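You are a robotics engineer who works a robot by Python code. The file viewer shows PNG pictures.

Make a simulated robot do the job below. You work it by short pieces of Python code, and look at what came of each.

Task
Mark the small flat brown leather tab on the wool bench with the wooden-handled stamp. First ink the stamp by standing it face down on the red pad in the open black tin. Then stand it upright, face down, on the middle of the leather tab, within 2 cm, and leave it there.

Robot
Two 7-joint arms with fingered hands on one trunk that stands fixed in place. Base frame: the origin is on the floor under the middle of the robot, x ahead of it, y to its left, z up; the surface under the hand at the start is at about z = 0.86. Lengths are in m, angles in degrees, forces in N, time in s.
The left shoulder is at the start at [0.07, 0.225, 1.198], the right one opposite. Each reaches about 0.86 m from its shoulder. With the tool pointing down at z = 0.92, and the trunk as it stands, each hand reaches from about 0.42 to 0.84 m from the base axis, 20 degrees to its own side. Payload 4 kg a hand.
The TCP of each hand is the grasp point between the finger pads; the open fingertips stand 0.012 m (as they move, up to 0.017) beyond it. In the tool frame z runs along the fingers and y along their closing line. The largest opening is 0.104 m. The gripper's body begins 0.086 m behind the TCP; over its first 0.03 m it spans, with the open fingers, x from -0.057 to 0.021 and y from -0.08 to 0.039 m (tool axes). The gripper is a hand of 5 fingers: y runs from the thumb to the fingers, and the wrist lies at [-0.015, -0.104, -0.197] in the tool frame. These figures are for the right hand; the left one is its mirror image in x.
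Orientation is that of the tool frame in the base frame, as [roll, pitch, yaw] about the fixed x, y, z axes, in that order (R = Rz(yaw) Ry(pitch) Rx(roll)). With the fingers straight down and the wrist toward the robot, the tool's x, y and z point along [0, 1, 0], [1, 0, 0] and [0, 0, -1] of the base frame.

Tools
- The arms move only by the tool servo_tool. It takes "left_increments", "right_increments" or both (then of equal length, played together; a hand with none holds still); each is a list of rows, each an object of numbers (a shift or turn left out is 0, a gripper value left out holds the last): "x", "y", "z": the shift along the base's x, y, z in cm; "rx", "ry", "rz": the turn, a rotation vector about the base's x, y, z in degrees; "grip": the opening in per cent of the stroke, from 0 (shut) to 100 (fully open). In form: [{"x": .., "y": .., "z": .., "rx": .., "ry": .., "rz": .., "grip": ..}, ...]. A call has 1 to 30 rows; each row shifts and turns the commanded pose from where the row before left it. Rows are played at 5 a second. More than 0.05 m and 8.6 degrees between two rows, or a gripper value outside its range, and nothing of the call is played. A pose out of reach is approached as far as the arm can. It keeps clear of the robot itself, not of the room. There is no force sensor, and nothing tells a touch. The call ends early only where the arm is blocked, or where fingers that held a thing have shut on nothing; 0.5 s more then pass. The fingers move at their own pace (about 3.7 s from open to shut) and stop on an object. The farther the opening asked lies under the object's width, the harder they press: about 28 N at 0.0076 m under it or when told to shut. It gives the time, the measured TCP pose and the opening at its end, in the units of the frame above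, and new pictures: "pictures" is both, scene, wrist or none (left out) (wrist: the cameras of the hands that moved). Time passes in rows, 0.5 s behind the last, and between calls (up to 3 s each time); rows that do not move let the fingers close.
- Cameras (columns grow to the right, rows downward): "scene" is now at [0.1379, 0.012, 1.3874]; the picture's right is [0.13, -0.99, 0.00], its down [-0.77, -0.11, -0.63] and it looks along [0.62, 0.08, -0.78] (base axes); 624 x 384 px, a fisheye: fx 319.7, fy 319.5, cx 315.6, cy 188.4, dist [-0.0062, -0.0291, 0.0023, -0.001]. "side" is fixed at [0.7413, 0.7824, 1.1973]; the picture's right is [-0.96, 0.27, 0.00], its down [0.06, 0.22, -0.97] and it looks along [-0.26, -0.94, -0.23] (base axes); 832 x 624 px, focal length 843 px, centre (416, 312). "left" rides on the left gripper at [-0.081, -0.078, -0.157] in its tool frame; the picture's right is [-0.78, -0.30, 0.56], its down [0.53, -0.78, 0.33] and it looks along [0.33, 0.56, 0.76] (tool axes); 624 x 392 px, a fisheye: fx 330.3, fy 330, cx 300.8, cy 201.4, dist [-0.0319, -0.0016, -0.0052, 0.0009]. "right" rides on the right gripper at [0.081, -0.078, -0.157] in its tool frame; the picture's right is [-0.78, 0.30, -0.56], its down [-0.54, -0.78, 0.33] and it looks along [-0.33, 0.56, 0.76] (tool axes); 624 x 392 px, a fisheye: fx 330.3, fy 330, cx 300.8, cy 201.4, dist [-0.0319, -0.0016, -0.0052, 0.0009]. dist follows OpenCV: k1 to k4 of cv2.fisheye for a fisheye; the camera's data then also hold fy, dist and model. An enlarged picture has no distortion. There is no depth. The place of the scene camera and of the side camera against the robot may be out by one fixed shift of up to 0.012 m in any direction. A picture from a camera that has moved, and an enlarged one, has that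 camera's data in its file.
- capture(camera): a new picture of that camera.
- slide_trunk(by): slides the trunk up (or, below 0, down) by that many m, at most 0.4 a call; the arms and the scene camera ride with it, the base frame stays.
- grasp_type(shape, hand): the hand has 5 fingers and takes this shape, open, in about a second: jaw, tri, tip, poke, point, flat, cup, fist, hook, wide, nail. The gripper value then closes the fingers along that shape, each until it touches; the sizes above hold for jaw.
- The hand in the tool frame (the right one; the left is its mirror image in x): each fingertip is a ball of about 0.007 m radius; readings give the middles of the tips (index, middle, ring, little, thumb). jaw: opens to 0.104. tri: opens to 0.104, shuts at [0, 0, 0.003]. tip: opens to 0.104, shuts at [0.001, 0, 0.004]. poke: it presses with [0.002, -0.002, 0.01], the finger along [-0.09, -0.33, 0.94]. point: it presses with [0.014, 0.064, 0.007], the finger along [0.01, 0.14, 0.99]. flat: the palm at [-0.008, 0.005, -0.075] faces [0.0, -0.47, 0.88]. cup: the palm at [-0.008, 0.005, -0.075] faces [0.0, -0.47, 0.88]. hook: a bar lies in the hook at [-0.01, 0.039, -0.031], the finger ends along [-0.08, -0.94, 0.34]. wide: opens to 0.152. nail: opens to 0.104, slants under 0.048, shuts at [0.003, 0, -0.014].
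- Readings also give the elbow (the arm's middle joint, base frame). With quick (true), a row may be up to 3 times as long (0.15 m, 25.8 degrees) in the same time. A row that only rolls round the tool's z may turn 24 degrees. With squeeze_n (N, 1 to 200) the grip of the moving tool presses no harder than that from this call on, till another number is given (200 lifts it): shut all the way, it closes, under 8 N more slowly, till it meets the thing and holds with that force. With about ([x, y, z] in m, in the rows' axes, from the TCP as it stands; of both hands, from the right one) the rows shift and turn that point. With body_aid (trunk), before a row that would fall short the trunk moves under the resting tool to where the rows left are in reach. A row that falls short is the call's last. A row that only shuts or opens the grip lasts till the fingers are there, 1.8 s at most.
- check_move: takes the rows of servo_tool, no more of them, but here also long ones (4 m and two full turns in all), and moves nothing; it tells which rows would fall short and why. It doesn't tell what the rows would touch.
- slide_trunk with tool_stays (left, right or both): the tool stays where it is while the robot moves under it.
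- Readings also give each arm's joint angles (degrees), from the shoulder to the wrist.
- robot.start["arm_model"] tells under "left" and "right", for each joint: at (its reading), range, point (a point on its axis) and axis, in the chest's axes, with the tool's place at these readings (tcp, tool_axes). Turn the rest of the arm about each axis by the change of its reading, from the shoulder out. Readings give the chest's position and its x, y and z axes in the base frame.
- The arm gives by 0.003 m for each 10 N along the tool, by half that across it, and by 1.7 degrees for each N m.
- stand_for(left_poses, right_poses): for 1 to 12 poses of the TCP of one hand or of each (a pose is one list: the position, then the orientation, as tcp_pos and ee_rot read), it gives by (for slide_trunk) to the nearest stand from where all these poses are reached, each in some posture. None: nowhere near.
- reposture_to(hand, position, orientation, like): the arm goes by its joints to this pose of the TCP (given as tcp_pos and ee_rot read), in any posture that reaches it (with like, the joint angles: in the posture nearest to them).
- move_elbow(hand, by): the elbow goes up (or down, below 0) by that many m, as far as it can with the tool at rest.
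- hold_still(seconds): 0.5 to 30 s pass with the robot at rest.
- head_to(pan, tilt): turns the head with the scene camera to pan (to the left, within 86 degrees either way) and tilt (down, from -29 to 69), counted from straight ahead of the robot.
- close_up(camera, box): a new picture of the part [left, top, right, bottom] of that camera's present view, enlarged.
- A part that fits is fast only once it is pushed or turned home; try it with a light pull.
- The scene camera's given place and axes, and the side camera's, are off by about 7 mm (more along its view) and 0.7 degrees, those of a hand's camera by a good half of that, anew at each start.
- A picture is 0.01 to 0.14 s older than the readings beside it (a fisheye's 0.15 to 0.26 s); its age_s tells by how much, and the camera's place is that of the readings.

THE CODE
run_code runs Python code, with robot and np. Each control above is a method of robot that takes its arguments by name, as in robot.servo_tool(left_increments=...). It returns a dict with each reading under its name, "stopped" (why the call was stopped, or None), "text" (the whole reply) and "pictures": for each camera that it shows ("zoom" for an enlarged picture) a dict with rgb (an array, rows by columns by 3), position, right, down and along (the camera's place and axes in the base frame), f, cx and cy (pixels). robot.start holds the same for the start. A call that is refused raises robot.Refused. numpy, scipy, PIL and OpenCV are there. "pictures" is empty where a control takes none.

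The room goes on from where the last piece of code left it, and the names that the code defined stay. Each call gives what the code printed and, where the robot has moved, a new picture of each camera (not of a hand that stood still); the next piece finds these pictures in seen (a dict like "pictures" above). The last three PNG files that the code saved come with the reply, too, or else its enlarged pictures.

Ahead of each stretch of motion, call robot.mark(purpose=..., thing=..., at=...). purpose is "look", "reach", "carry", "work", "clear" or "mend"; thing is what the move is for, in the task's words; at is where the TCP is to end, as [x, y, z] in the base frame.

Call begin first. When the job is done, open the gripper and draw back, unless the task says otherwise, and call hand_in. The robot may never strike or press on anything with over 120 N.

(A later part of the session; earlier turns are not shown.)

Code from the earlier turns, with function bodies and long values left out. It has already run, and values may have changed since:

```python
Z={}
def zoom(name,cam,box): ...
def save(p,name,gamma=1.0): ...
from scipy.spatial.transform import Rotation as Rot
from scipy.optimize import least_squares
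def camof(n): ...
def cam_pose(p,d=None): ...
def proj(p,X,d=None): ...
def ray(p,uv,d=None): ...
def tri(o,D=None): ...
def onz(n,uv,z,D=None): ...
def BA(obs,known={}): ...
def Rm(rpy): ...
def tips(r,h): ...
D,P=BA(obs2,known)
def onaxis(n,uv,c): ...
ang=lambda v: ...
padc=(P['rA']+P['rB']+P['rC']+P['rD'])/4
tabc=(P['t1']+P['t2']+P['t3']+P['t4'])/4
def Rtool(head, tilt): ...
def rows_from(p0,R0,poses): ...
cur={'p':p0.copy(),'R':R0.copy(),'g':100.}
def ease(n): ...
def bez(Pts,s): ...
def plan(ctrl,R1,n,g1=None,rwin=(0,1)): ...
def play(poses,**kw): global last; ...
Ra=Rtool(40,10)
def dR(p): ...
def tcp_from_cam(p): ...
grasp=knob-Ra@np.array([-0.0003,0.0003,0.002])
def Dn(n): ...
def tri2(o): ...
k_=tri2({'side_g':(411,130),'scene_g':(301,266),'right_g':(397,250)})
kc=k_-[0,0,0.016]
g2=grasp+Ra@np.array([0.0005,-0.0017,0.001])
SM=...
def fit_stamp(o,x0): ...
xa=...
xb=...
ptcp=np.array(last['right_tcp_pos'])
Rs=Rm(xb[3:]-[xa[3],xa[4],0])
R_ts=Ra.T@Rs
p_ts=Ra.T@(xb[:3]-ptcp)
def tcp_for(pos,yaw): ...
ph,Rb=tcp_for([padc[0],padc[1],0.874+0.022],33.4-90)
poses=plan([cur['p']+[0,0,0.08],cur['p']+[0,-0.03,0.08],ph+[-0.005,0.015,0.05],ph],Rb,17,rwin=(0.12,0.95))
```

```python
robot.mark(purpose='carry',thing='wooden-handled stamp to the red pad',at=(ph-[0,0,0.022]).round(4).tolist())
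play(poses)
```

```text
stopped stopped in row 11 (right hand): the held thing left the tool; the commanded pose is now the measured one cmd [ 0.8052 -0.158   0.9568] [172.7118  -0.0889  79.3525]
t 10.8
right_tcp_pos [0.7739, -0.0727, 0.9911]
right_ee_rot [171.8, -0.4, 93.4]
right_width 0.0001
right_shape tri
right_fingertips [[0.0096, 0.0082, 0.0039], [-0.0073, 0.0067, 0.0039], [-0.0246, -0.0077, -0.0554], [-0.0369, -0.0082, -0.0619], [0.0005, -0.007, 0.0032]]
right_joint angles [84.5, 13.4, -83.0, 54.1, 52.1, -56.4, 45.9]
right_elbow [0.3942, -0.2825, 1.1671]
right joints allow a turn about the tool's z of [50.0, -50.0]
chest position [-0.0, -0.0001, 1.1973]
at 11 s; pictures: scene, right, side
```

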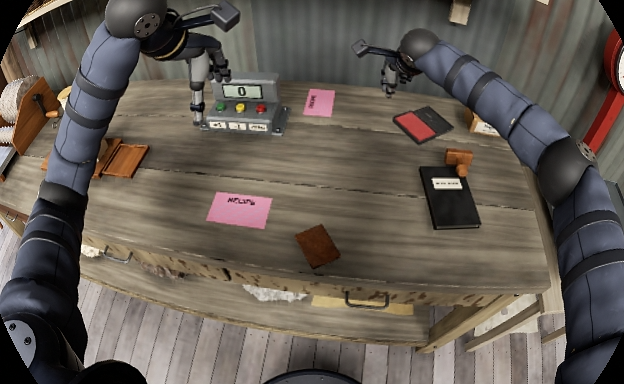

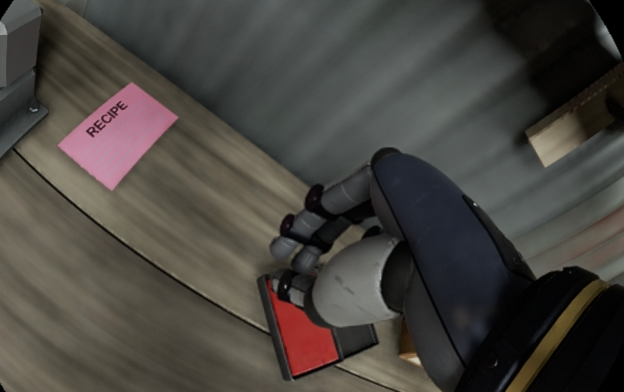

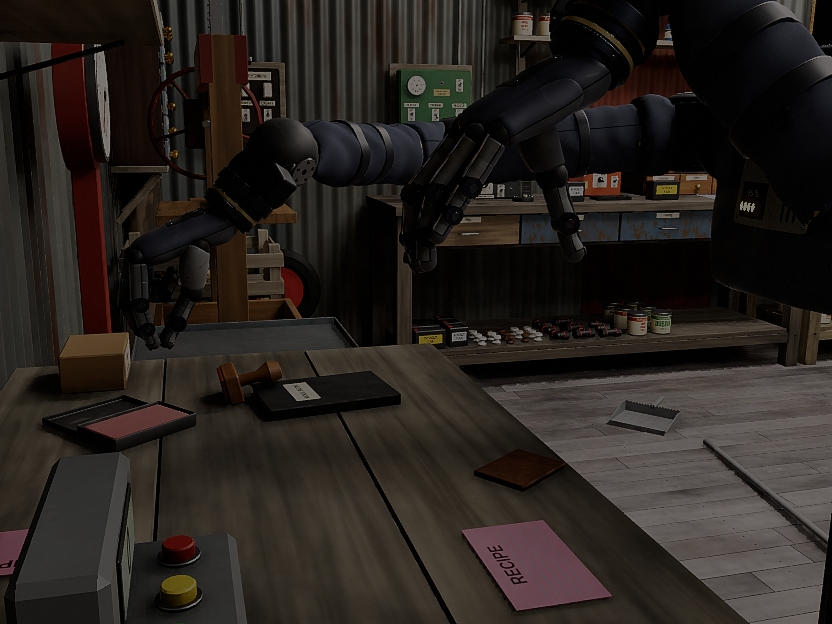

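```python
save(zoom('side_h','side',[35,315,215,455]),'a',0.5)
save(zoom('scene_h','scene',[380,80,456,156]),'b',0.8)
save(zoom('right_h','right',[170,180,370,380]),'c',0.8)
```

```text
side_h {'position': array([0.7413, 0.7824, 1.1973]), 'right': array([-0.9639,  0.2662,  0.    ]), 'down': array([ 0.06  ,  0.2171, -0.9743]), 'along': array([-0.2594, -0.9391, -0.2253]), 'f': 3756.1, 'cx': 1713.0, 'cy': -13.4, 'age_s': 0.042, 'rgb': (624, 832, 3)}
scene_h {'position': array([0.1378, 0.0125, 1.386 ]), 'right': array([ 0.1349, -0.9909,  0.0004]), 'down': array([-0.773 , -0.1055, -0.6255]), 'along': array([ 0.6199,  0.0841, -0.7802]), 'f': 2165.4, 'cx': -444.3, 'cy': 836.2, 'age_s': 0.239, 'rgb': (624, 624, 3)}
right_h {'position': array([0.6687, 0.0009, 1.1386]), 'right': array([ 0.2615, -0.766 ,  0.5872]), 'down': array([-0.6876, -0.5748, -0.4436]), 'along': array([ 0.6773, -0.2877, -0.6771]), 'f': 863.2, 'cx': 414.8, 'cy': 59.2, 'age_s': 0.204, 'rgb': (624, 624, 3)}
at 11 s; pictures: a.png, b.png, c.png
```

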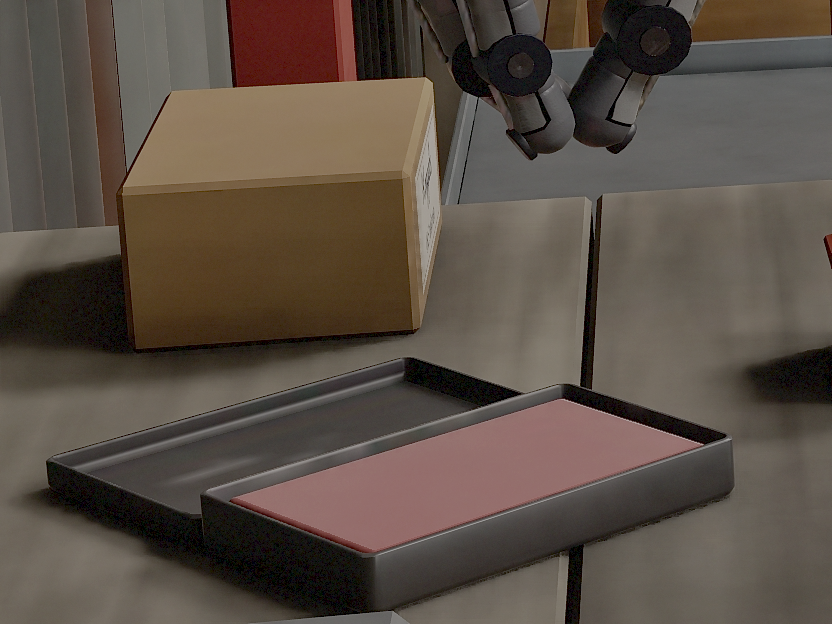

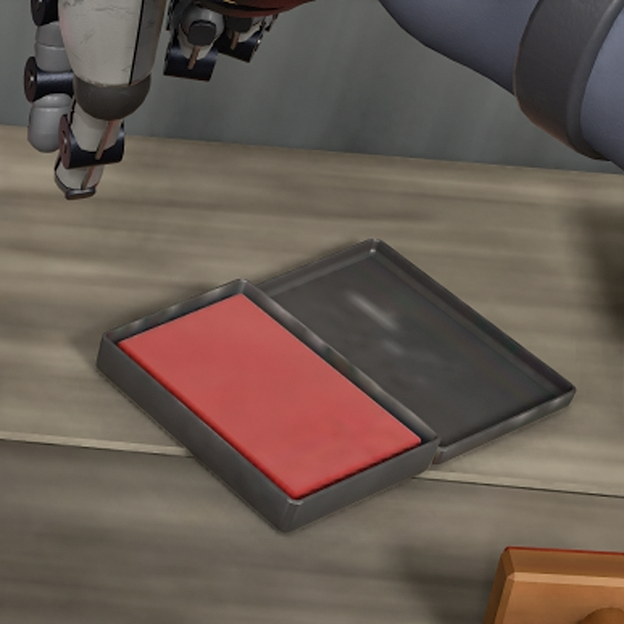

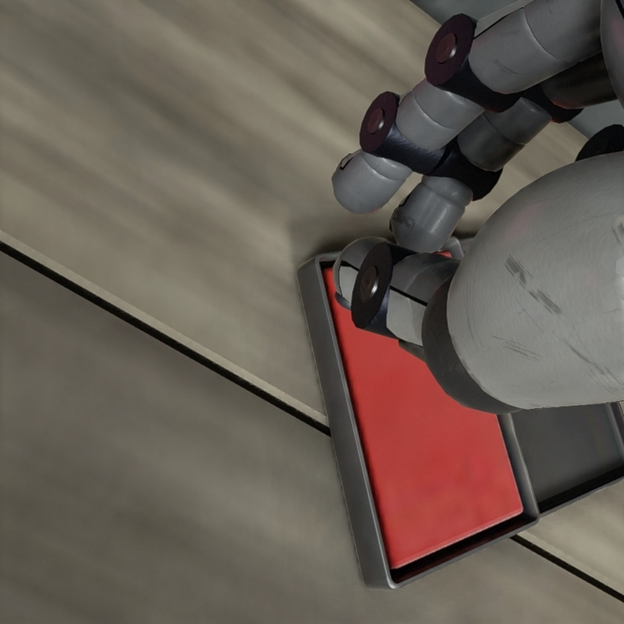

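```python
cur['p']=np.array(last['right_tcp_pos']);cur['R']=Rm(last['right_ee_rot']);cur['g']=0.
save(zoom('side_f','side',[195,335,325,430]),'a',0.5)
save(zoom('scene_f','scene',[432,136,488,192]),'b',0.8)
r=robot.capture(camera='left'); save(r['pictures']['left'],'c')
```

```text
side_f {'position': array([0.7413, 0.7824, 1.1973]), 'right': array([-0.9639,  0.2662,  0.    ]), 'down': array([ 0.06  ,  0.2171, -0.9743]), 'along': array([-0.2594, -0.9391, -0.2253]), 'f': 5393.3, 'cx': 1414.4, 'cy': -139.2, 'age_s': 0.042, 'rgb': (624, 832, 3)}
scene_f {'position': array([0.1378, 0.0125, 1.386 ]), 'right': array([ 0.1349, -0.9909,  0.0004]), 'down': array([-0.773 , -0.1055, -0.6255]), 'along': array([ 0.6199,  0.0841, -0.7802]), 'f': 2327.8, 'cx': -840.5, 'cy': 512.5, 'age_s': 0.239, 'rgb': (624, 624, 3)}
at 11 s; pictures: a.png, b.png, c.png
```

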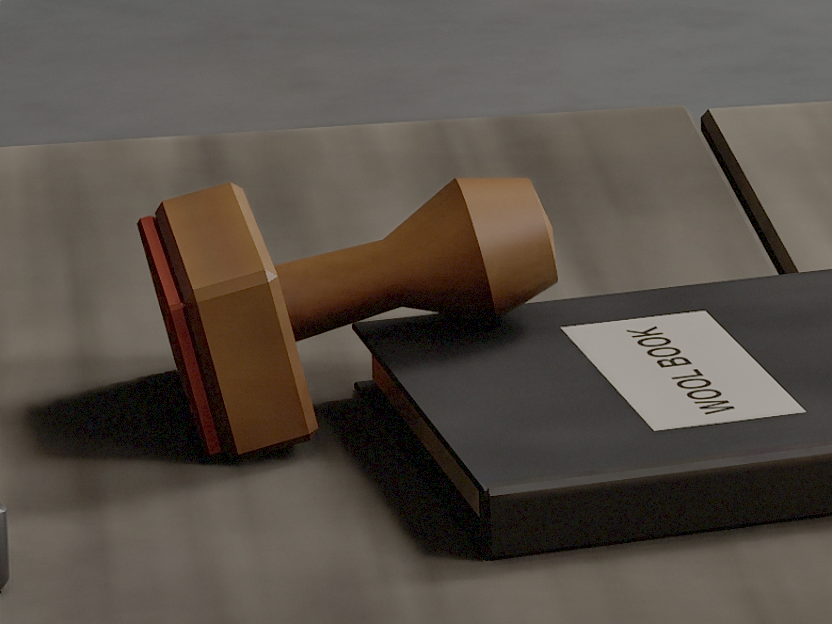

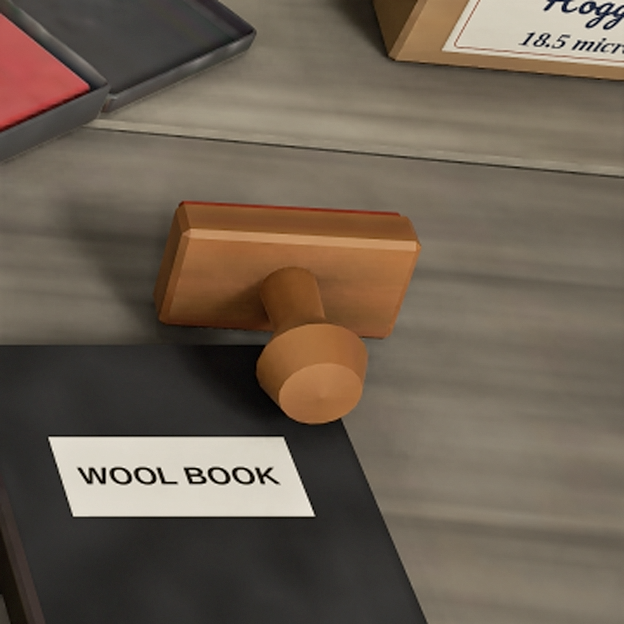

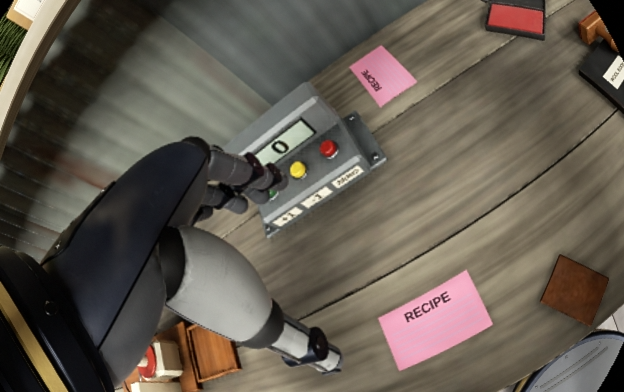

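```python
xf=fit_stamp({'side_f':{'k':(552,229),'FL':(275,277),'NL':(316,430),'FR':(241,188)},'scene_f':{'k':(321,394),'FL':(191,238),'FR':(415,250),'NL':(166,322),'NR':(386,336)}},[.67,-.24,.877,0,-75,-5])
Rf=Rm(xf[3:]); print(Rf)
for a,b in [((561,327),(284,437)),((706,310),(315,516)),((805,412),(74,516)),((654,430),(48,437))]:
    X=tri2({'side_f':a,'scene_f':b}); print(X,proj(Z['side_f'],X,Dn('side_f'))-a)
zb=X[2]
print('book',onz('side_f',(487,489),zb,D),onz('side_f',(352,323),zb,D),onz('scene_f',(0,345),zb,D),onz('scene_f',(250,346),zb,D),onz('scene_f',(428,624),zb,D))
print('book near',onz('scene_all',(458,409),zb,D),onz('scene_all',(557,409),zb,D),onz('scene_all',(431,305),zb,D),onz('scene_all',(513,305),zb,D))
rim=[tri2({'side_h':a,'scene_h':b}) for a,b in [((370,557),(106,336)),((202,492),(243,280)),((562,384),(439,439)),((731,436),(294,503))]]
print(np.array(rim),np.mean(rim,axis=0),ang(rim[0]-rim[3]),ang(rim[1]-rim[2]))
for k in [(0.018,0.034,0.003),(-0.018,0.034,0.003),(0.018,0.034,0.022),(-0.018,0.034,0.022),(0,0,0.0125),(-0.018,-0.034,0.022)]: print(k,xf[:3]+Rf@np.array(k))
save(zoom('side_hand','side',[100,110,340,360]),'a',0.45)
save(zoom('scene_hand','scene',[345,20,445,110]),'b',0.6)
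save(zoom('left_f','left',[560,0,624,70]),'c',0.7)
```

```text
[  0.7111  -0.2646   0.8777 -14.9129 -78.1918  14.3949] rms mm 1.2
[[ 0.1982  0.0038 -0.9802]
 [ 0.0509  0.9986  0.0141]
 [ 0.9788 -0.0527  0.1977]]
[ 0.6342 -0.2578  0.874 ] [-0.2911 -0.1481]
[ 0.6044 -0.2619  0.8739] [-0.303  -0.1521]
[ 0.5951 -0.193   0.8737] [-0.174  0.009]
[ 0.6246 -0.1884  0.8741] [0.0387 0.2229]
book [ 0.6586 -0.1626  0.8741] [ 0.6745 -0.2706  0.8741] [ 0.6607 -0.1775  0.8741] [ 0.6709 -0.2535  0.8741] [ 0.569  -0.2865  0.8741]
book near [ 0.4937 -0.1813  0.8741] [ 0.5096 -0.2956  0.8741] [ 0.6575 -0.1619  0.8741] [ 0.6729 -0.2726  0.8741]
[[ 0.8285 -0.1047  0.8761]
 [ 0.871  -0.1585  0.8766]
 [ 0.787  -0.224   0.8758]
 [ 0.744  -0.1689  0.8762]] [ 0.8076 -0.164   0.8762] 37.26267891682315 37.96138425086705
(0.018, 0.034, 0.003) [ 0.7119 -0.2297  0.8941]
(-0.018, 0.034, 0.003) [ 0.7048 -0.2316  0.8589]
(0.018, 0.034, 0.022) [ 0.6933 -0.2295  0.8978]
(-0.018, 0.034, 0.022) [ 0.6861 -0.2313  0.8626]
(0, 0, 0.0125) [ 0.6989 -0.2645  0.8801]
(-0.018, -0.034, 0.022) [ 0.6859 -0.2992  0.8662]
side_hand {'position': array([0.7413, 0.7824, 1.1973]), 'right': array([-0.9639,  0.2662,  0.    ]), 'down': array([ 0.06  ,  0.2171, -0.9743]), 'along': array([-0.2594, -0.9391, -0.2253]), 'f': 2103.4, 'cx': 905.2, 'cy': 504.2, 'age_s': 0.042, 'rgb': (624, 832, 3)}
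scene_hand {'position': array([0.1378, 0.0125, 1.386 ]), 'right': array([ 0.1349, -0.9909,  0.0004]), 'down': array([-0.773 , -0.1055, -0.6255]), 'along': array([ 0.6199,  0.0841, -0.7802]), 'f': 1607.3, 'cx': -151.7, 'cy': 1018.8, 'age_s': 0.239, 'rgb': (624, 624, 3)}
left_f {'position': array([0.4552, 0.1534, 1.2722]), 'right': array([-0.2968, -0.7767, -0.5556]), 'down': array([-0.7775,  0.5344, -0.3316]), 'along': array([ 0.5545,  0.3336, -0.7624]), 'f': 398.5, 'cx': -230.7, 'cy': 854.4, 'age_s': 0.181, 'rgb': (624, 624, 3)}
at 11 s; pictures: a.png, b.png, c.png
```

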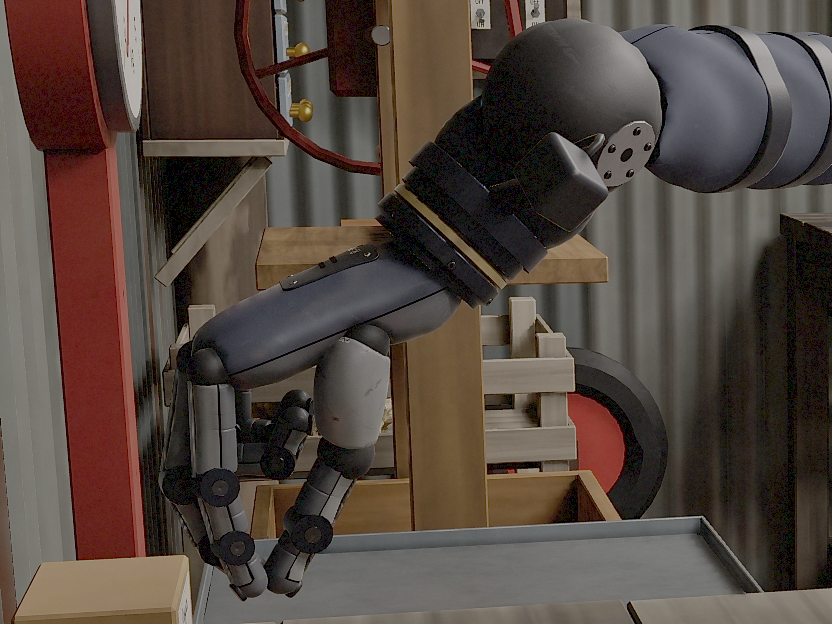

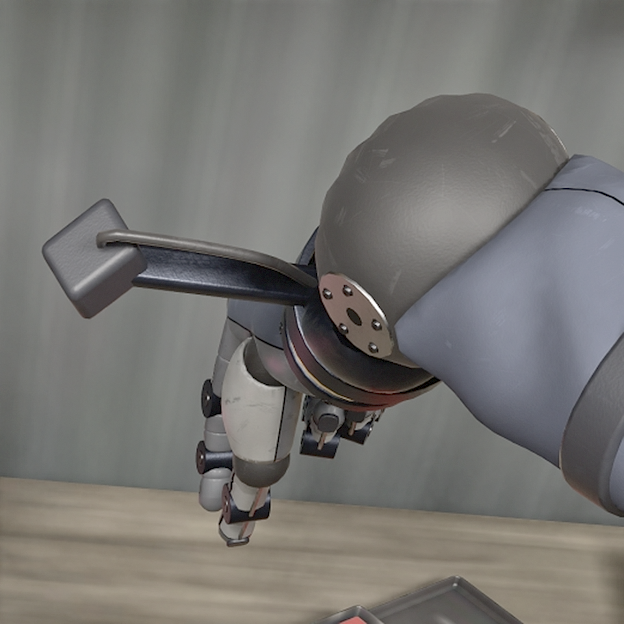

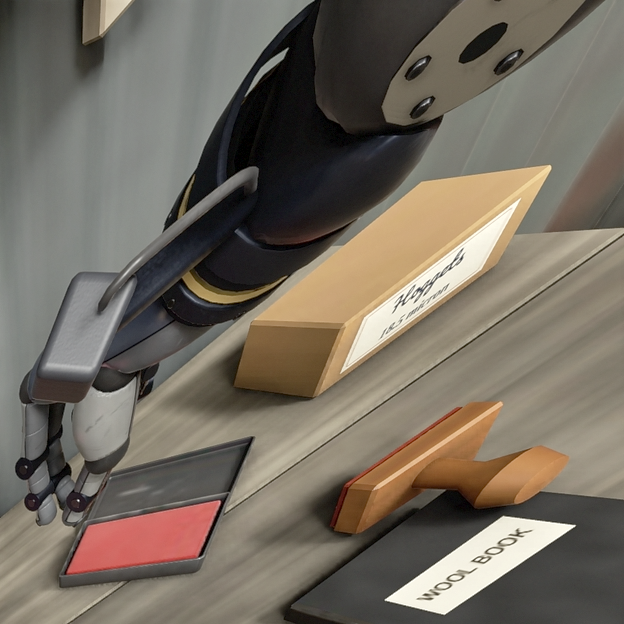

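```python
def fit_lying(o,x0):
    def RR(x): return Rot.from_euler('z',x[4],degrees=True).as_matrix()@Rot.from_euler('y',x[3],degrees=True).as_matrix()
    def res(x):
        R=RR(x); r=[]
        for n,d in o.items():
            for k,uv in d.items():
                X=x[:3]+R@np.array(SM[k]); sc=np.linalg.norm(X-Z[n]['position'])/Z[n]['f']*1000
                r+=list((proj(Z[n],X,Dn(n))-uv)*sc)
        return np.array(r)
    s=least_squares(res,np.array(x0,float),x_scale=[.001]*3+[1]*2); print(s.x,s.fun.round(1)); return s.x[:3],RR(s.x)
of={'side_f':{'k':(552,229),'FL':(275,277),'NL':(316,430),'FR':(241,188)},'scene_f':{'k':(321,394),'FL':(191,238),'FR':(415,250),'NL':(166,322),'NR':(386,336)}}
for k in ['k','FL','NL','FR']: print(k,tri2({n:of[n][k] for n in of}))
pf,Rf=fit_lying(of,[.71,-.264,.877,-78,0])
def grip_pose(ps,Rs,al,xs=0.002,zs=0.014):
    a=np.radians(al); G=np.array([[-np.sin(a),0,np.cos(a)],[0,1,0],[-np.cos(a),0,-np.sin(a)]]).T
    R=Rs@G; return np.array(ps)+Rs@np.array([xs,0,zs])-R@np.array([-0.002,0,0.0035]),R
up=lambda q,h:(q[0]+np.array([0,0,h]),q[1])
padc2=np.array([0.8076,-0.164,0.874])
G1=grip_pose(pf,Rf,68)
stand=np.array([0.65,-0.07,0.860])
S1=grip_pose(stand,Rm([0,0,45-90]),68); S2=grip_pose(stand,Rm([0,0,45-90]),113)
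PD=grip_pose(padc2,Rm([0,0,37.6-90]),113); TB=grip_pose(tabc,Rm([0,0,34.5-90]),113)
seq=[up(G1,.05),G1,up(G1,.06),up(S1,.05),S1,S2,up(S2,.05),up(PD,.04),up(PD,-.004),up(PD,.04),up(TB,.05),TB,up(TB,.1)]
print(G1[0],Rot.from_matrix(G1[1]).as_euler('xyz',degrees=True))
print(robot.check_move(right_increments=rows_from(cur['p'],cur['R'],seq))['text'])
PD1=grip_pose(padc2,Rm([0,0,20-90]),68)
print(robot.stand_for(right_poses=[list(PD1[0])+list(Rot.from_matrix(PD1[1]).as_euler('xyz',degrees=True))])['text'])
```

```text
k [ 0.6348 -0.2614  0.8933]
FL [ 0.6914 -0.2309  0.897 ]
NL [ 0.6853 -0.2326  0.8655]
FR [ 0.6944 -0.2971  0.8971]
[  0.7114  -0.2641   0.8775 -78.7854   0.4104] [-0.3 -0.1 -1.2 -0.8 -1.5 -0.9  1.  -0.9  3.4  0.8  1.2 -0.9 -0.8  1.7 -1.  -0.4 -4.   1.6]
[ 0.694  -0.2642  0.8824] [-180.       56.7854 -179.5896]
every row is in reach
right fingertips at the last pose, as now bent (base frame): [[0.43, 0.056, 0.975], [0.438, 0.043, 0.982], [0.424, 0.042, 1.043], [0.428, 0.036, 1.054], [0.425, 0.043, 0.98]]
by: None
at 11 s; pictures: scene, side
```

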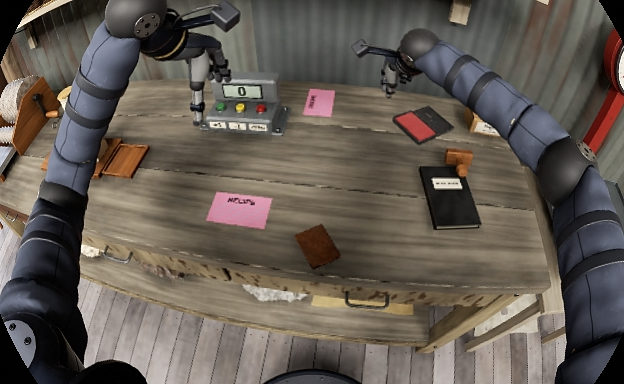

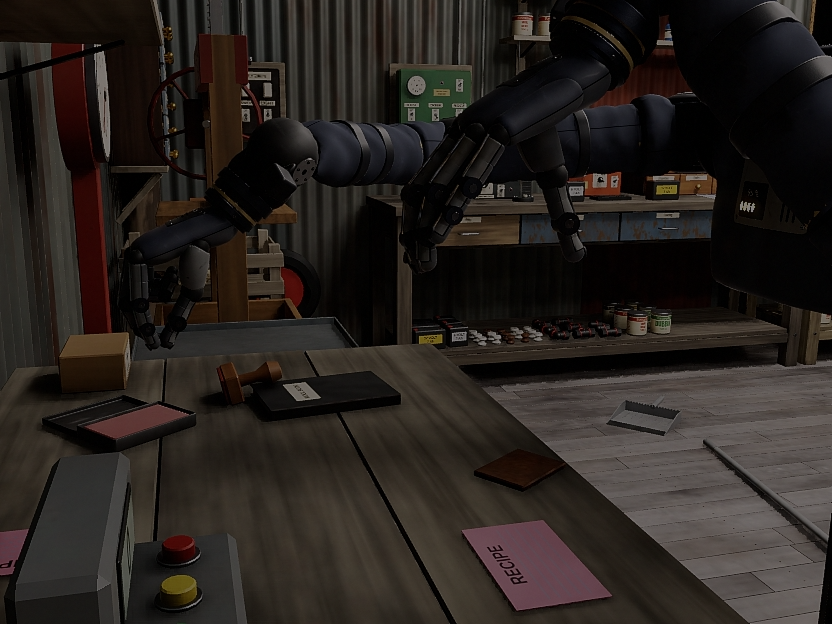

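```python
HP={'cam':(0.085,-0.084,-0.165),'ix':(0.006,0.059,0.003),'ring':(-0.028,0.06,0),'lit':(-0.043,0.057,-0.019),'th':(0,-0.06,0.002),'wrist':(-0.015,-0.104,-0.197)}
def lows(poses):
    for k,v in HP.items():
        X=np.array([q[0]+q[1]@np.array(v) for q in poses]); print(k,'lowest',X[X[:,2].argmin()],'last',X[-1])
def ok(poses):
    t=robot.check_move(right_increments=rows_from(cur['p'],cur['R'],poses))['text']; print(t.split('\n')[0]); return 'every row is in reach' in t
_play=play
def play(poses,**kw):
    r=_play(poses,**kw)
    if r['stopped']:
        cur['p']=np.array(r['right_tcp_pos']);cur['R']=Rm(r['right_ee_rot'])
    return r
pre=G1[0]+[0,0,0.045]
print(np.degrees(Rot.from_matrix(G1[1]@cur['R'].T).magnitude()))
poses=plan([pre+[0,0.02,0.07],pre],G1[1],20,g1=None)
lows(poses)
if ok(poses):
    robot.mark(purpose='mend',thing='wooden-handled stamp that fell on its side',at=G1[0].round(4).tolist())
    r=robot.grasp_type(shape='jaw',hand='right'); print(r['right_width'],r['right_tcp_pos'],r['right_ee_rot']); cur['g']=100.
    poses=plan([pre+[0,0.02,0.07],pre],G1[1],20,g1=92)
    play(poses)
```

```text
97.63199729097975
cam lowest [ 0.51   -0.3495  0.9467] last [ 0.51   -0.3495  0.9467]
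ix lowest [ 0.6928 -0.2052  0.9207] last [ 0.6928 -0.2052  0.9207]
ring lowest [ 0.7089 -0.2041  0.9508] last [ 0.7089 -0.2041  0.9508]
lit lowest [ 0.7012 -0.2072  0.9738] last [ 0.7012 -0.2072  0.9738]
th lowest [ 0.6961 -0.3242  0.9263] last [ 0.6961 -0.3242  0.9263]
wrist lowest [ 0.5381 -0.3693  1.0478] last [ 0.5381 -0.3693  1.0478]
every row is in reach
0.0946 [0.7739, -0.0726, 0.9911] [171.8, -0.5, 93.6]
stopped None cmd [ 0.694  -0.2642  0.9274] [-180.       56.7854 -179.5896]
t 16.4
right_tcp_pos [0.6946, -0.2645, 0.9285]
right_ee_rot [-179.8, 56.6, -179.6]
right_width 0.0923
right_shape jaw
right_fingertips [[0.0062, 0.0554, 0.0037], [-0.0103, 0.0563, 0.0035], [-0.028, 0.0562, -0.0003], [-0.043, 0.0522, -0.0165], [0.0003, -0.0561, 0.0027]]
right_joint angles [101.7, 47.5, -137.4, 81.6, 47.2, 17.7, -18.2]
right_elbow [0.3028, -0.459, 1.2288]
right joints allow a turn about the tool's z of [300.0, -210.0]
chest position [0.0002, -0.0006, 1.1977]
at 16 s; pictures: scene, right, side
```

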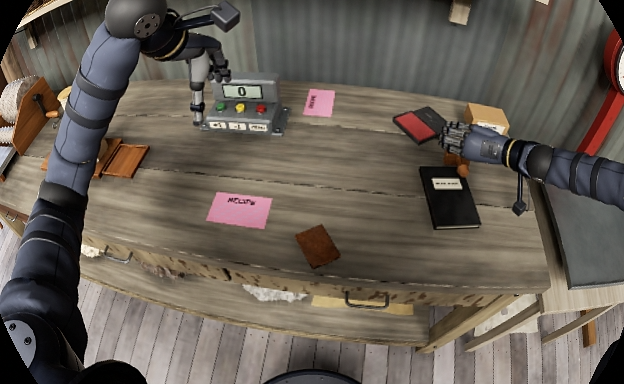

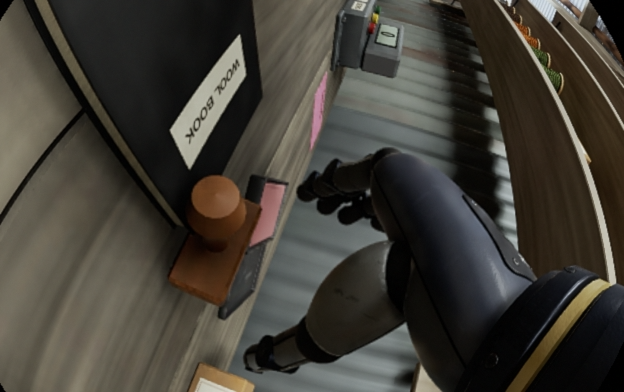

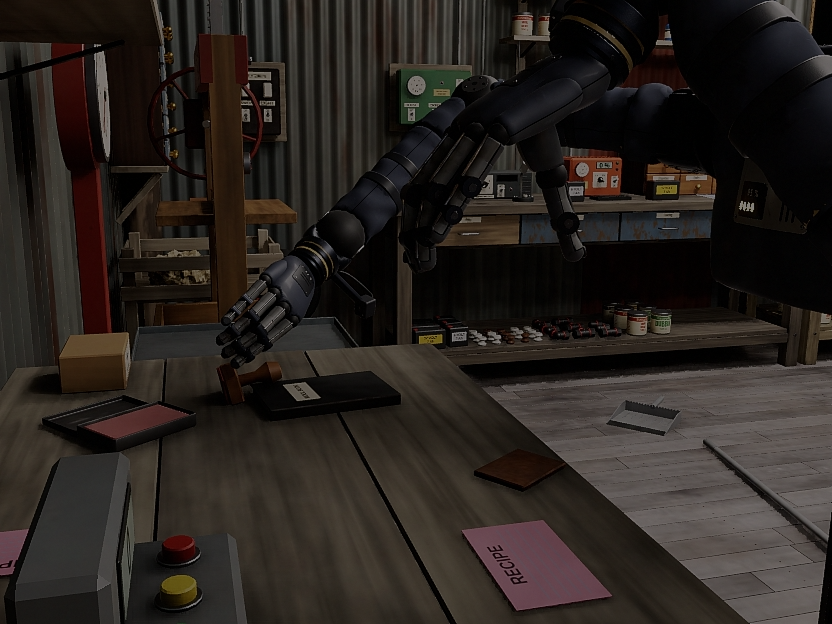

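```python
save(zoom('side_p2','side',[190,305,330,420]),'a',0.5)
save(zoom('scene_p2','scene',[385,95,495,200]),'b',0.8)
save(zoom('right_p2','right',[150,150,370,385]),'c',0.6)
t_=tips(last,'right'); print(t_)
for n in ['side_p2','scene_p2','right_p2']:
    print(n,[proj(Z[n],X,Dn(n)).round() for X in (t_[0],t_[1],t_[4])],{k:proj(Z[n],pf+Rf@np.array(v),Dn(n)).round() for k,v in SM.items()})
```

```text
side_p2 {'position': array([0.7413, 0.7824, 1.1973]), 'right': array([-0.9639,  0.2662,  0.    ]), 'down': array([ 0.06  ,  0.2171, -0.9743]), 'along': array([-0.2594, -0.9391, -0.2253]), 'f': 4572.6, 'cx': 1262.5, 'cy': 38.0, 'age_s': 0.033, 'rgb': (624, 832, 3)}
scene_p2 {'position': array([0.1379, 0.012 , 1.3863]), 'right': array([ 0.1348, -0.9909,  0.    ]), 'down': array([-0.7731, -0.1051, -0.6255]), 'along': array([ 0.6198,  0.0843, -0.7802]), 'f': 1431.0, 'cx': -316.0, 'cy': 527.3, 'age_s': 0.23, 'rgb': (624, 624, 3)}
right_p2 {'position': array([ 0.5183, -0.3424,  0.9479]), 'right': array([-0.0407,  0.2967,  0.9541]), 'down': array([ 0.5741, -0.7747,  0.2653]), 'along': array([ 0.8179,  0.5585, -0.1388]), 'f': 719.9, 'cx': 430.4, 'cy': 122.7, 'age_s': 0.228, 'rgb': (624, 624, 3)}
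[[ 0.6941 -0.2091  0.9212]
 [ 0.703  -0.2082  0.9351]
 [ 0.7095 -0.2082  0.9519]
 [ 0.7043 -0.2122  0.9734]
 [ 0.6969 -0.3206  0.9269]]
side_p2 [array([286., 315.]), array([242., 258.]), array([244., 170.])] {'k': array([530., 350.]), 'NL': array([325., 517.]), 'NR': array([304., 434.]), 'FR': array([272., 312.]), 'FL': array([291., 388.])}
scene_p2 [array([288., 315.]), array([293., 281.]), array([530., 324.])] {'k': array([404., 456.]), 'NL': array([300., 410.]), 'NR': array([430., 422.]), 'FR': array([454., 369.]), 'FL': array([320., 357.])}
right_p2 [array([439., 110.]), array([481., 137.]), array([318., 512.])] {'k': array([238., 111.]), 'NL': array([235., 105.]), 'NR': array([115., 311.]), 'FR': array([240., 360.]), 'FL': array([339., 146.])}
at 16 s; pictures: a.png, b.png, c.png
```

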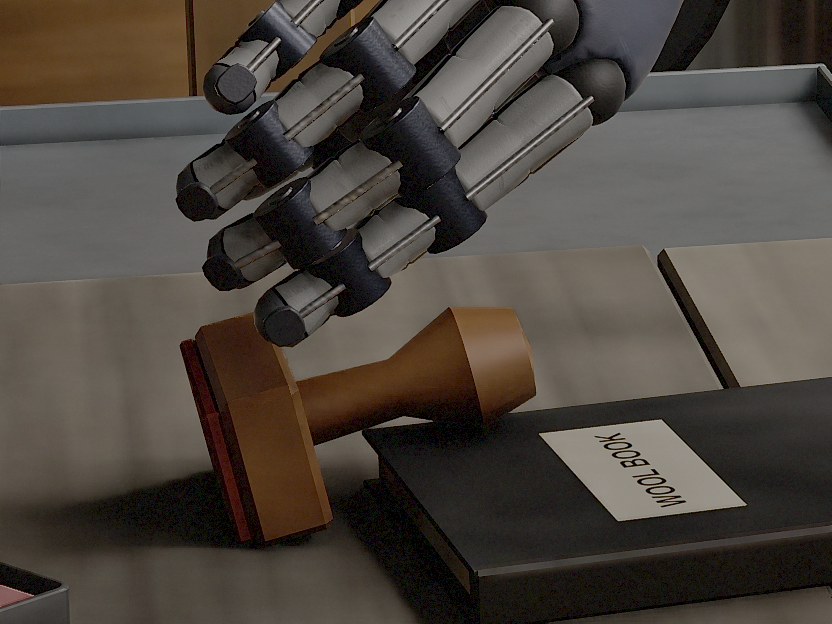

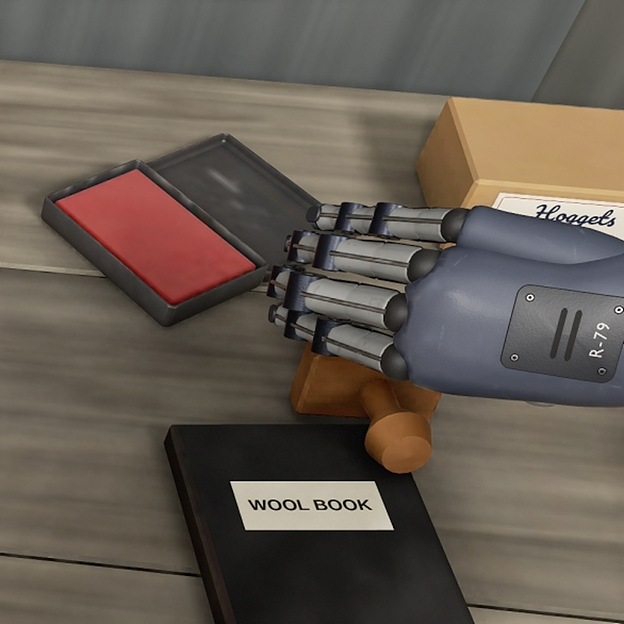

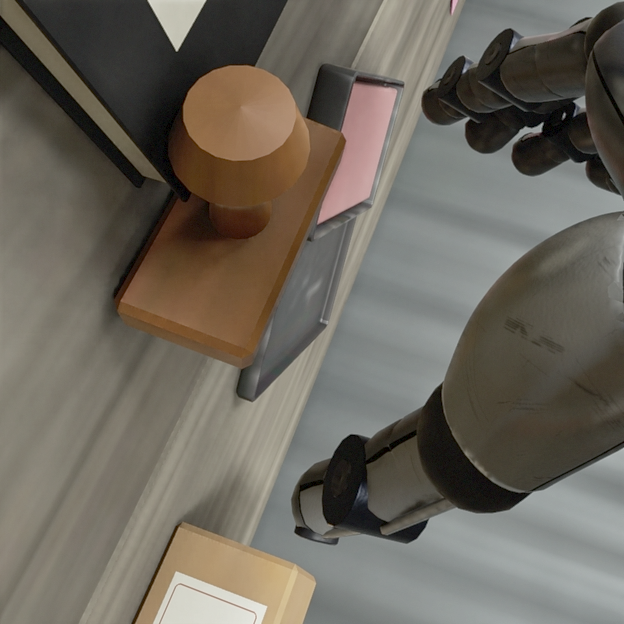

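```python
o2={'side_p2':{'k':(531,352),'FL':(297,390),'NL':(331,520)},'scene_p2':{'k':(404,455),'NL':(301,411),'NR':(432,419)},'right_p2':{'k':(245,108),'NR':(121,303),'FR':(243,348),'FL':(338,137)}}
pf2,Rf2=fit_lying(o2,[.71,-.264,.877,-78,0])
pf3,Rf3=fit_lying({**o2,**of},[.71,-.264,.877,-78,0])
print('ix',tri2({'side_p2':(286,312),'scene_p2':(285,315),'right_p2':(442,106)}),t_[0])
print('tin',[onz('scene_p2',uv,0.8762,D) for uv in [(46,195),(139,161),(268,266),(173,310)]])
print('tin before',[onz('scene_h',uv,0.8762,D) for uv in [(106,336),(243,280),(439,439),(294,503)]])
save(zoom('side_h2','side',[35,315,215,455]),'a',0.5)
```

```text
[  0.7106  -0.2623   0.8775 -78.311    1.5139] [ 0.4 -1.1 -0.  -0.4  0.1 -0.7 -0.1  0.5 -1.6  0.  -2.3  1.3 -0.7  0.1 -0.6  0.9  0.2  1.7  0.8  1. ]
[  0.7108  -0.2631   0.8777 -78.5841   0.8682] [ 0.3 -0.9 -0.6 -0.7 -0.6 -0.9 -0.3  0.5 -1.1 -0.5 -1.7  1.4 -0.8  0.1 -0.9  1.4 -0.   2.3  0.7  1.7  0.2 -0.5 -0.5 -0.9 -0.6 -1.1  1.3 -1.   3.3  0.7  0.5
 -0.7 -1.6  1.5 -1.6 -0.1 -4.7  1.5]
ix [ 0.6937 -0.2077  0.9218] [ 0.6941 -0.2091  0.9212]
tin [array([ 0.8306, -0.1043,  0.8762]), array([ 0.8702, -0.1593,  0.8762]), array([ 0.785 , -0.224 ,  0.8762]), array([ 0.7418, -0.1697,  0.8762])]
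tin before [array([ 0.8289, -0.1048,  0.8762]), array([ 0.8711, -0.1585,  0.8762]), array([ 0.7858, -0.2235,  0.8762]), array([ 0.7438, -0.1688,  0.8762])]
side_h2 {'position': array([0.7413, 0.7824, 1.1973]), 'right': array([-0.9639,  0.2662,  0.    ]), 'down': array([ 0.06  ,  0.2171, -0.9743]), 'along': array([-0.2594, -0.9391, -0.2253]), 'f': 3756.1, 'cx': 1713.0, 'cy': -13.4, 'age_s': 0.033, 'rgb': (624, 832, 3)}
at 16 s; pictures: a.png
```

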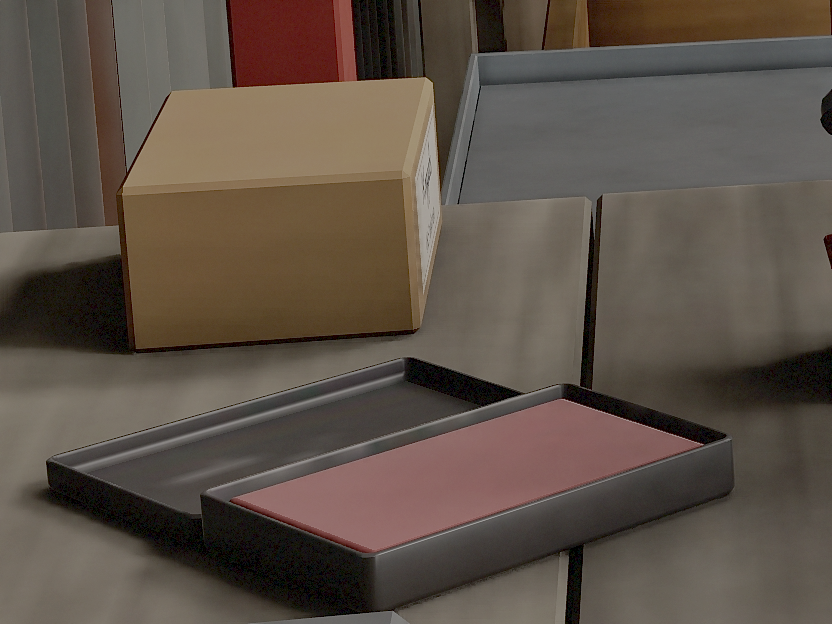

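```python
pf=np.array([0.7108,-0.2635,0.8773]); Rf=Rf2
G1=grip_pose(pf,Rf,68.3)
robot.mark(purpose='mend',thing='wooden-handled stamp that fell on its side',at=G1[0].round(4).tolist())
poses=plan([G1[0]],G1[1],7,g1=84)
if ok(poses): play(poses)
save(zoom('side_p3','side',[195,330,325,430]),'a',0.5)
save(zoom('scene_p3','scene',[425,125,495,195]),'b',0.8)
save(zoom('right_p3','right',[190,165,400,385]),'c',0.6)
```

```text
every row is in reach
stopped None cmd [ 0.6935 -0.264   0.8824] [-180.       56.611  -178.4861]
t 18.1
right_tcp_pos [0.6953, -0.2641, 0.8839]
right_ee_rot [-179.9, 56.6, -178.3]
right_width 0.0867
right_shape jaw
right_fingertips [[0.0061, 0.0513, 0.0037], [-0.0105, 0.0506, 0.0039], [-0.0274, 0.0523, 0.0009], [-0.0429, 0.0474, -0.0149], [-0.0001, -0.052, 0.0032]]
right_joint angles [92.2, 47.0, -131.4, 76.0, 42.6, 20.4, -18.4]
right_elbow [0.3057, -0.4556, 1.1924]
right joints allow a turn about the tool's z of [300.0, -210.0]
chest position [0.0003, 0.0002, 1.1952]
side_p3 {'position': array([0.7413, 0.7824, 1.1973]), 'right': array([-0.9639,  0.2662,  0.    ]), 'down': array([ 0.06  ,  0.2171, -0.9743]), 'along': array([-0.2594, -0.9391, -0.2253]), 'f': 5258.5, 'cx': 1389.4, 'cy': -112.3, 'age_s': 0.025, 'rgb': (624, 832, 3)}
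scene_p3 {'position': array([0.1379, 0.0119, 1.3858]), 'right': array([ 0.1348, -0.9909, -0.0001]), 'down': array([-0.7731, -0.1051, -0.6255]), 'along': array([ 0.6198,  0.0844, -0.7802]), 'f': 2175.6, 'cx': -775.8, 'cy': 533.9, 'age_s': 0.222, 'rgb': (624, 624, 3)}
right_p3 {'position': array([ 0.5211, -0.3484,  0.9035]), 'right': array([-0.0441,  0.2957,  0.9542]), 'down': array([ 0.5932, -0.7608,  0.2632]), 'along': array([ 0.8039,  0.5777, -0.1419]), 'f': 800.9, 'cx': 330.1, 'cy': 92.5, 'age_s': 0.22, 'rgb': (624, 624, 3)}
at 18 s; pictures: scene, right, side, a.png, b.png, c.png
```

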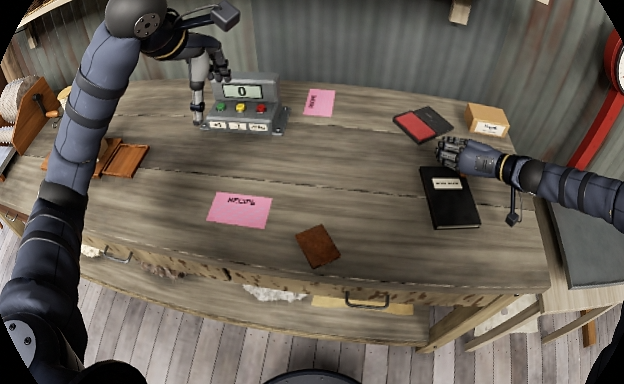

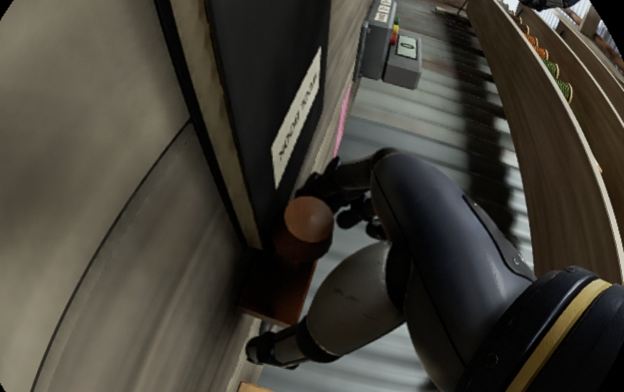

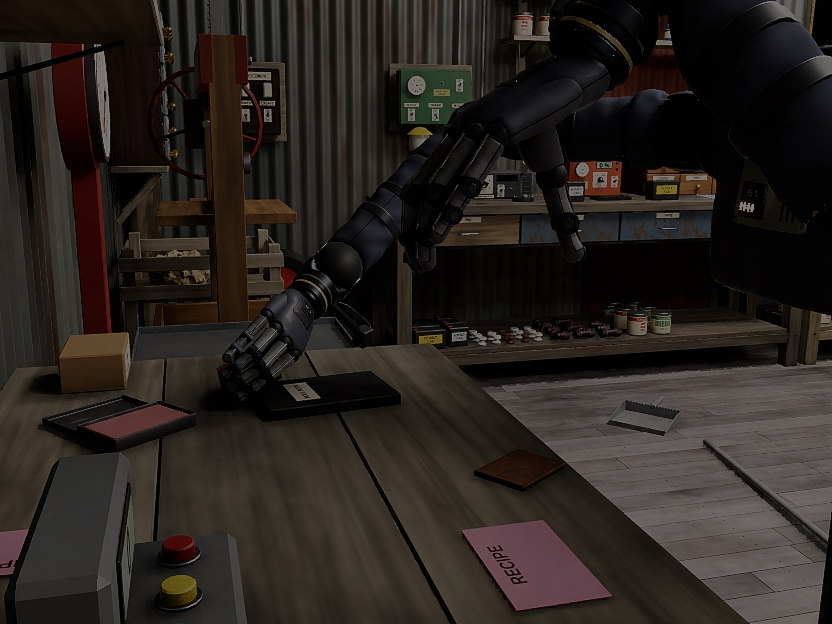

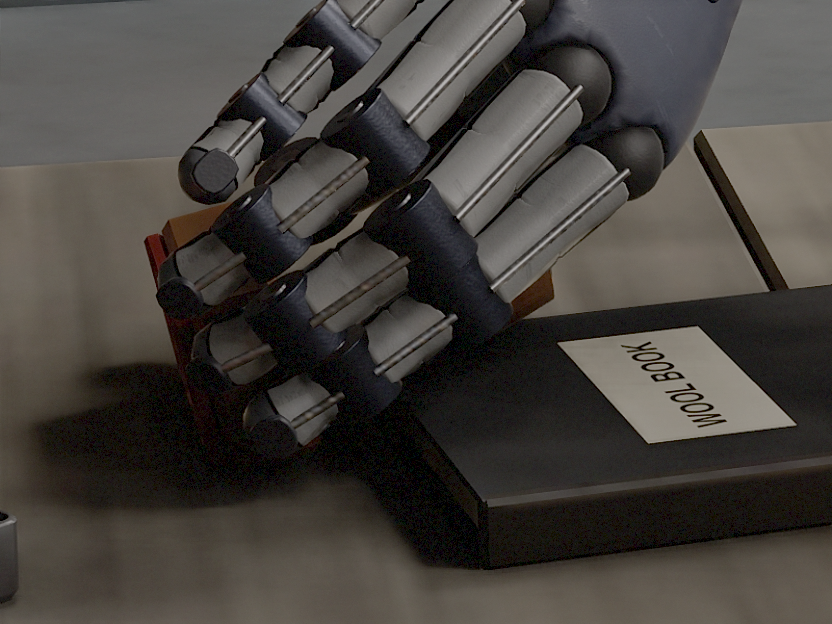

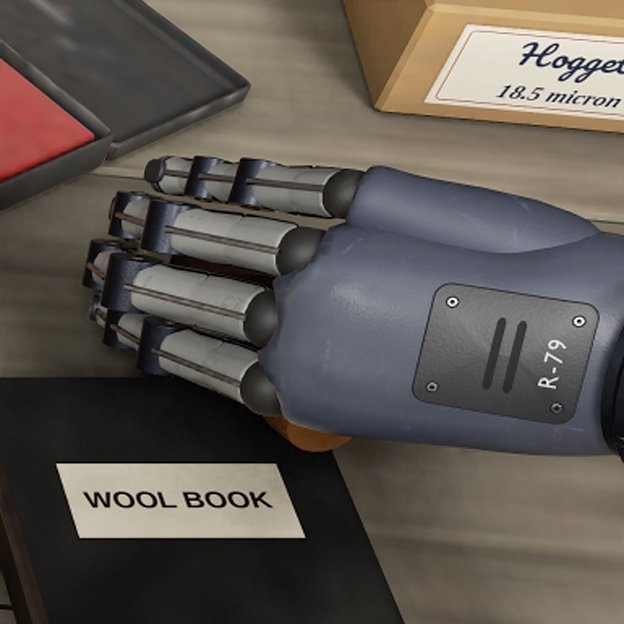

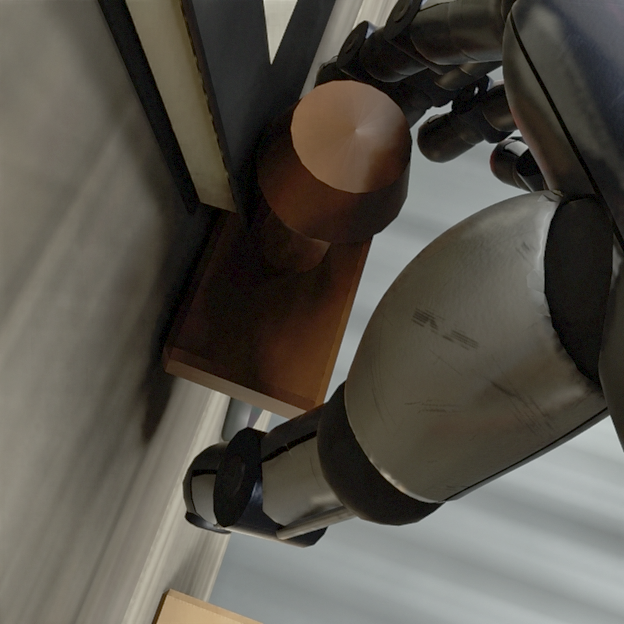

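```python
def onplane(n,uv,p,nrm):
    t,v=ray(Z[n],uv,Dn(n)); return t+v*((p-t)@nrm)/(v@nrm)
ins=lambda X:Rf.T@(X-pf)
for n,uv,ys in [('side_f',(275,277),.0322),('side_f',(316,430),.0322),('side_f',(195,298),.034),('side_f',(237,454),.034),('side_p3',(275,422),.051),('side_p3',(222,355),.051),('side_p3',(190,278),.052)]:
    print(n,uv,ins(onplane(n,uv,pf+Rf[:,1]*ys,Rf[:,1])))
print(np.array([ins(X) for X in tips(last,'right')]))
print(robot.check_move(right_increments=[{'x':0}])['text'])
```

```text
side_f (275, 277) [0.0151 0.0322 0.0222]
side_f (316, 430) [-0.0172  0.0322  0.0222]
side_f (195, 298) [0.0159 0.034  0.0067]
side_f (237, 454) [-0.0169  0.034   0.0065]
side_p3 (275, 422) [-0.0042  0.051   0.0149]
side_p3 (222, 355) [0.012  0.051  0.0085]
side_p3 (190, 278) [0.0291 0.052  0.0065]
[[-0.0038  0.0511  0.0154]
 [ 0.0116  0.0504  0.0091]
 [ 0.0284  0.0522  0.0056]
 [ 0.0486  0.0473  0.0146]
 [ 0.0023 -0.0522  0.0134]]
every row is in reach
right fingertips at the last pose, as now bent (base frame): [[0.692, -0.213, 0.877], [0.702, -0.213, 0.891], [0.707, -0.212, 0.906], [0.703, -0.216, 0.927], [0.697, -0.316, 0.882]]
at 18 s; pictures: scene, side
```

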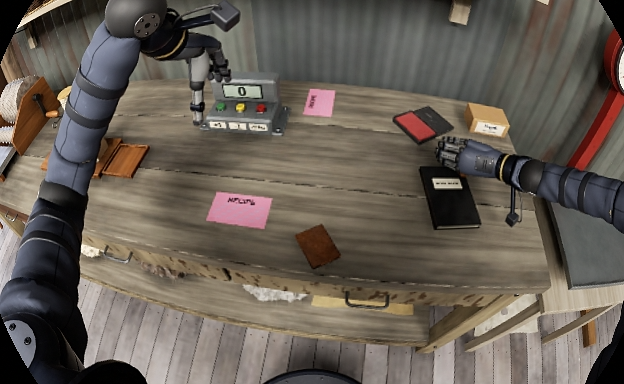

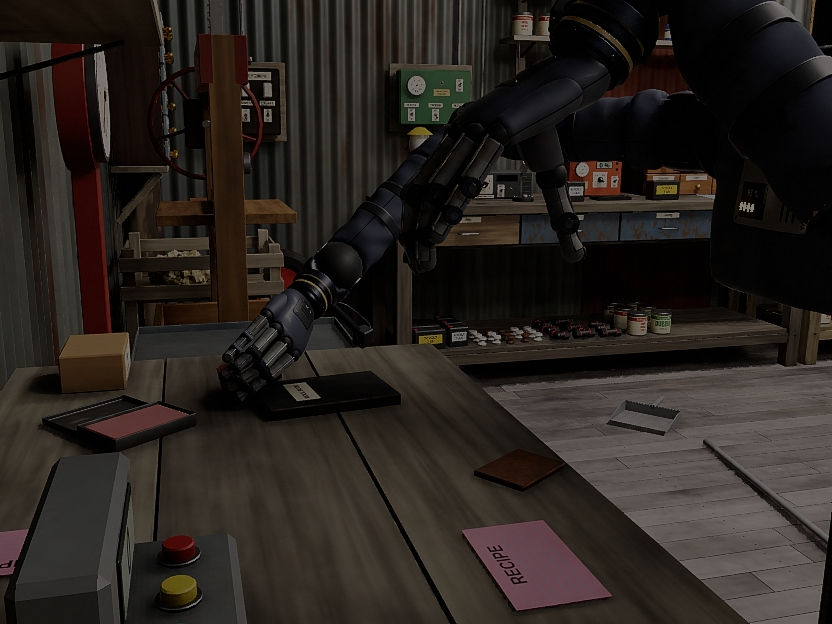

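```python
g=cur['p']+Rf@np.array([-0.0012,0,0.0016])
robot.mark(purpose='mend',thing='wooden-handled stamp that fell on its side',at=g.round(4).tolist())
play([(g,cur['R'],79),(g,cur['R'],74),(g,cur['R'],54),(g,cur['R']),(g,cur['R'])],squeeze_n=18)
print(np.array([ins(X) for X in tips(last,'right')]))
save(zoom('side_p4','side',[195,330,325,430]),'a',0.5)
save(zoom('right_p4','right',[190,165,400,385]),'c',0.6)
```

```text
stopped None cmd [ 0.6917 -0.264   0.8815] [-180.       56.611  -178.4861]
t 20.0
right_tcp_pos [0.6918, -0.2645, 0.8824]
right_ee_rot [-179.9, 56.6, -178.3]
right_width 0.062
right_shape jaw
right_fingertips [[0.0053, 0.0406, 0.0041], [-0.0104, 0.0411, 0.004], [-0.0272, 0.0356, -0.0002], [-0.0428, 0.0348, -0.0112], [0.0015, -0.0358, 0.0028]]
right_joint angles [91.9, 47.3, -131.0, 76.5, 42.7, 20.0, -18.9]
right_elbow [0.3023, -0.4578, 1.1901]
right joints allow a turn about the tool's z of [300.0, -210.0]
chest position [0.0003, 0.0002, 1.1952]
[[-0.0054  0.0401  0.0179]
 [ 0.0093  0.0406  0.0122]
 [ 0.0264  0.0352  0.0098]
 [ 0.045   0.0344  0.0143]
 [-0.0012 -0.0363  0.0176]]
side_p4 {'position': array([0.7413, 0.7824, 1.1973]), 'right': array([-0.9639,  0.2662,  0.    ]), 'down': array([ 0.06  ,  0.2171, -0.9743]), 'along': array([-0.2594, -0.9391, -0.2253]), 'f': 5258.5, 'cx': 1389.4, 'cy': -112.3, 'age_s': 0.049, 'rgb': (624, 832, 3)}
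right_p4 {'position': array([ 0.5175, -0.3468,  0.9027]), 'right': array([-0.0433,  0.2965,  0.9541]), 'down': array([ 0.5934, -0.7607,  0.2634]), 'along': array([ 0.8037,  0.5775, -0.1429]), 'f': 800.9, 'cx': 330.1, 'cy': 92.5, 'age_s': 0.211, 'rgb': (624, 624, 3)}
at 20 s; pictures: scene, right, side, a.png, c.png
```

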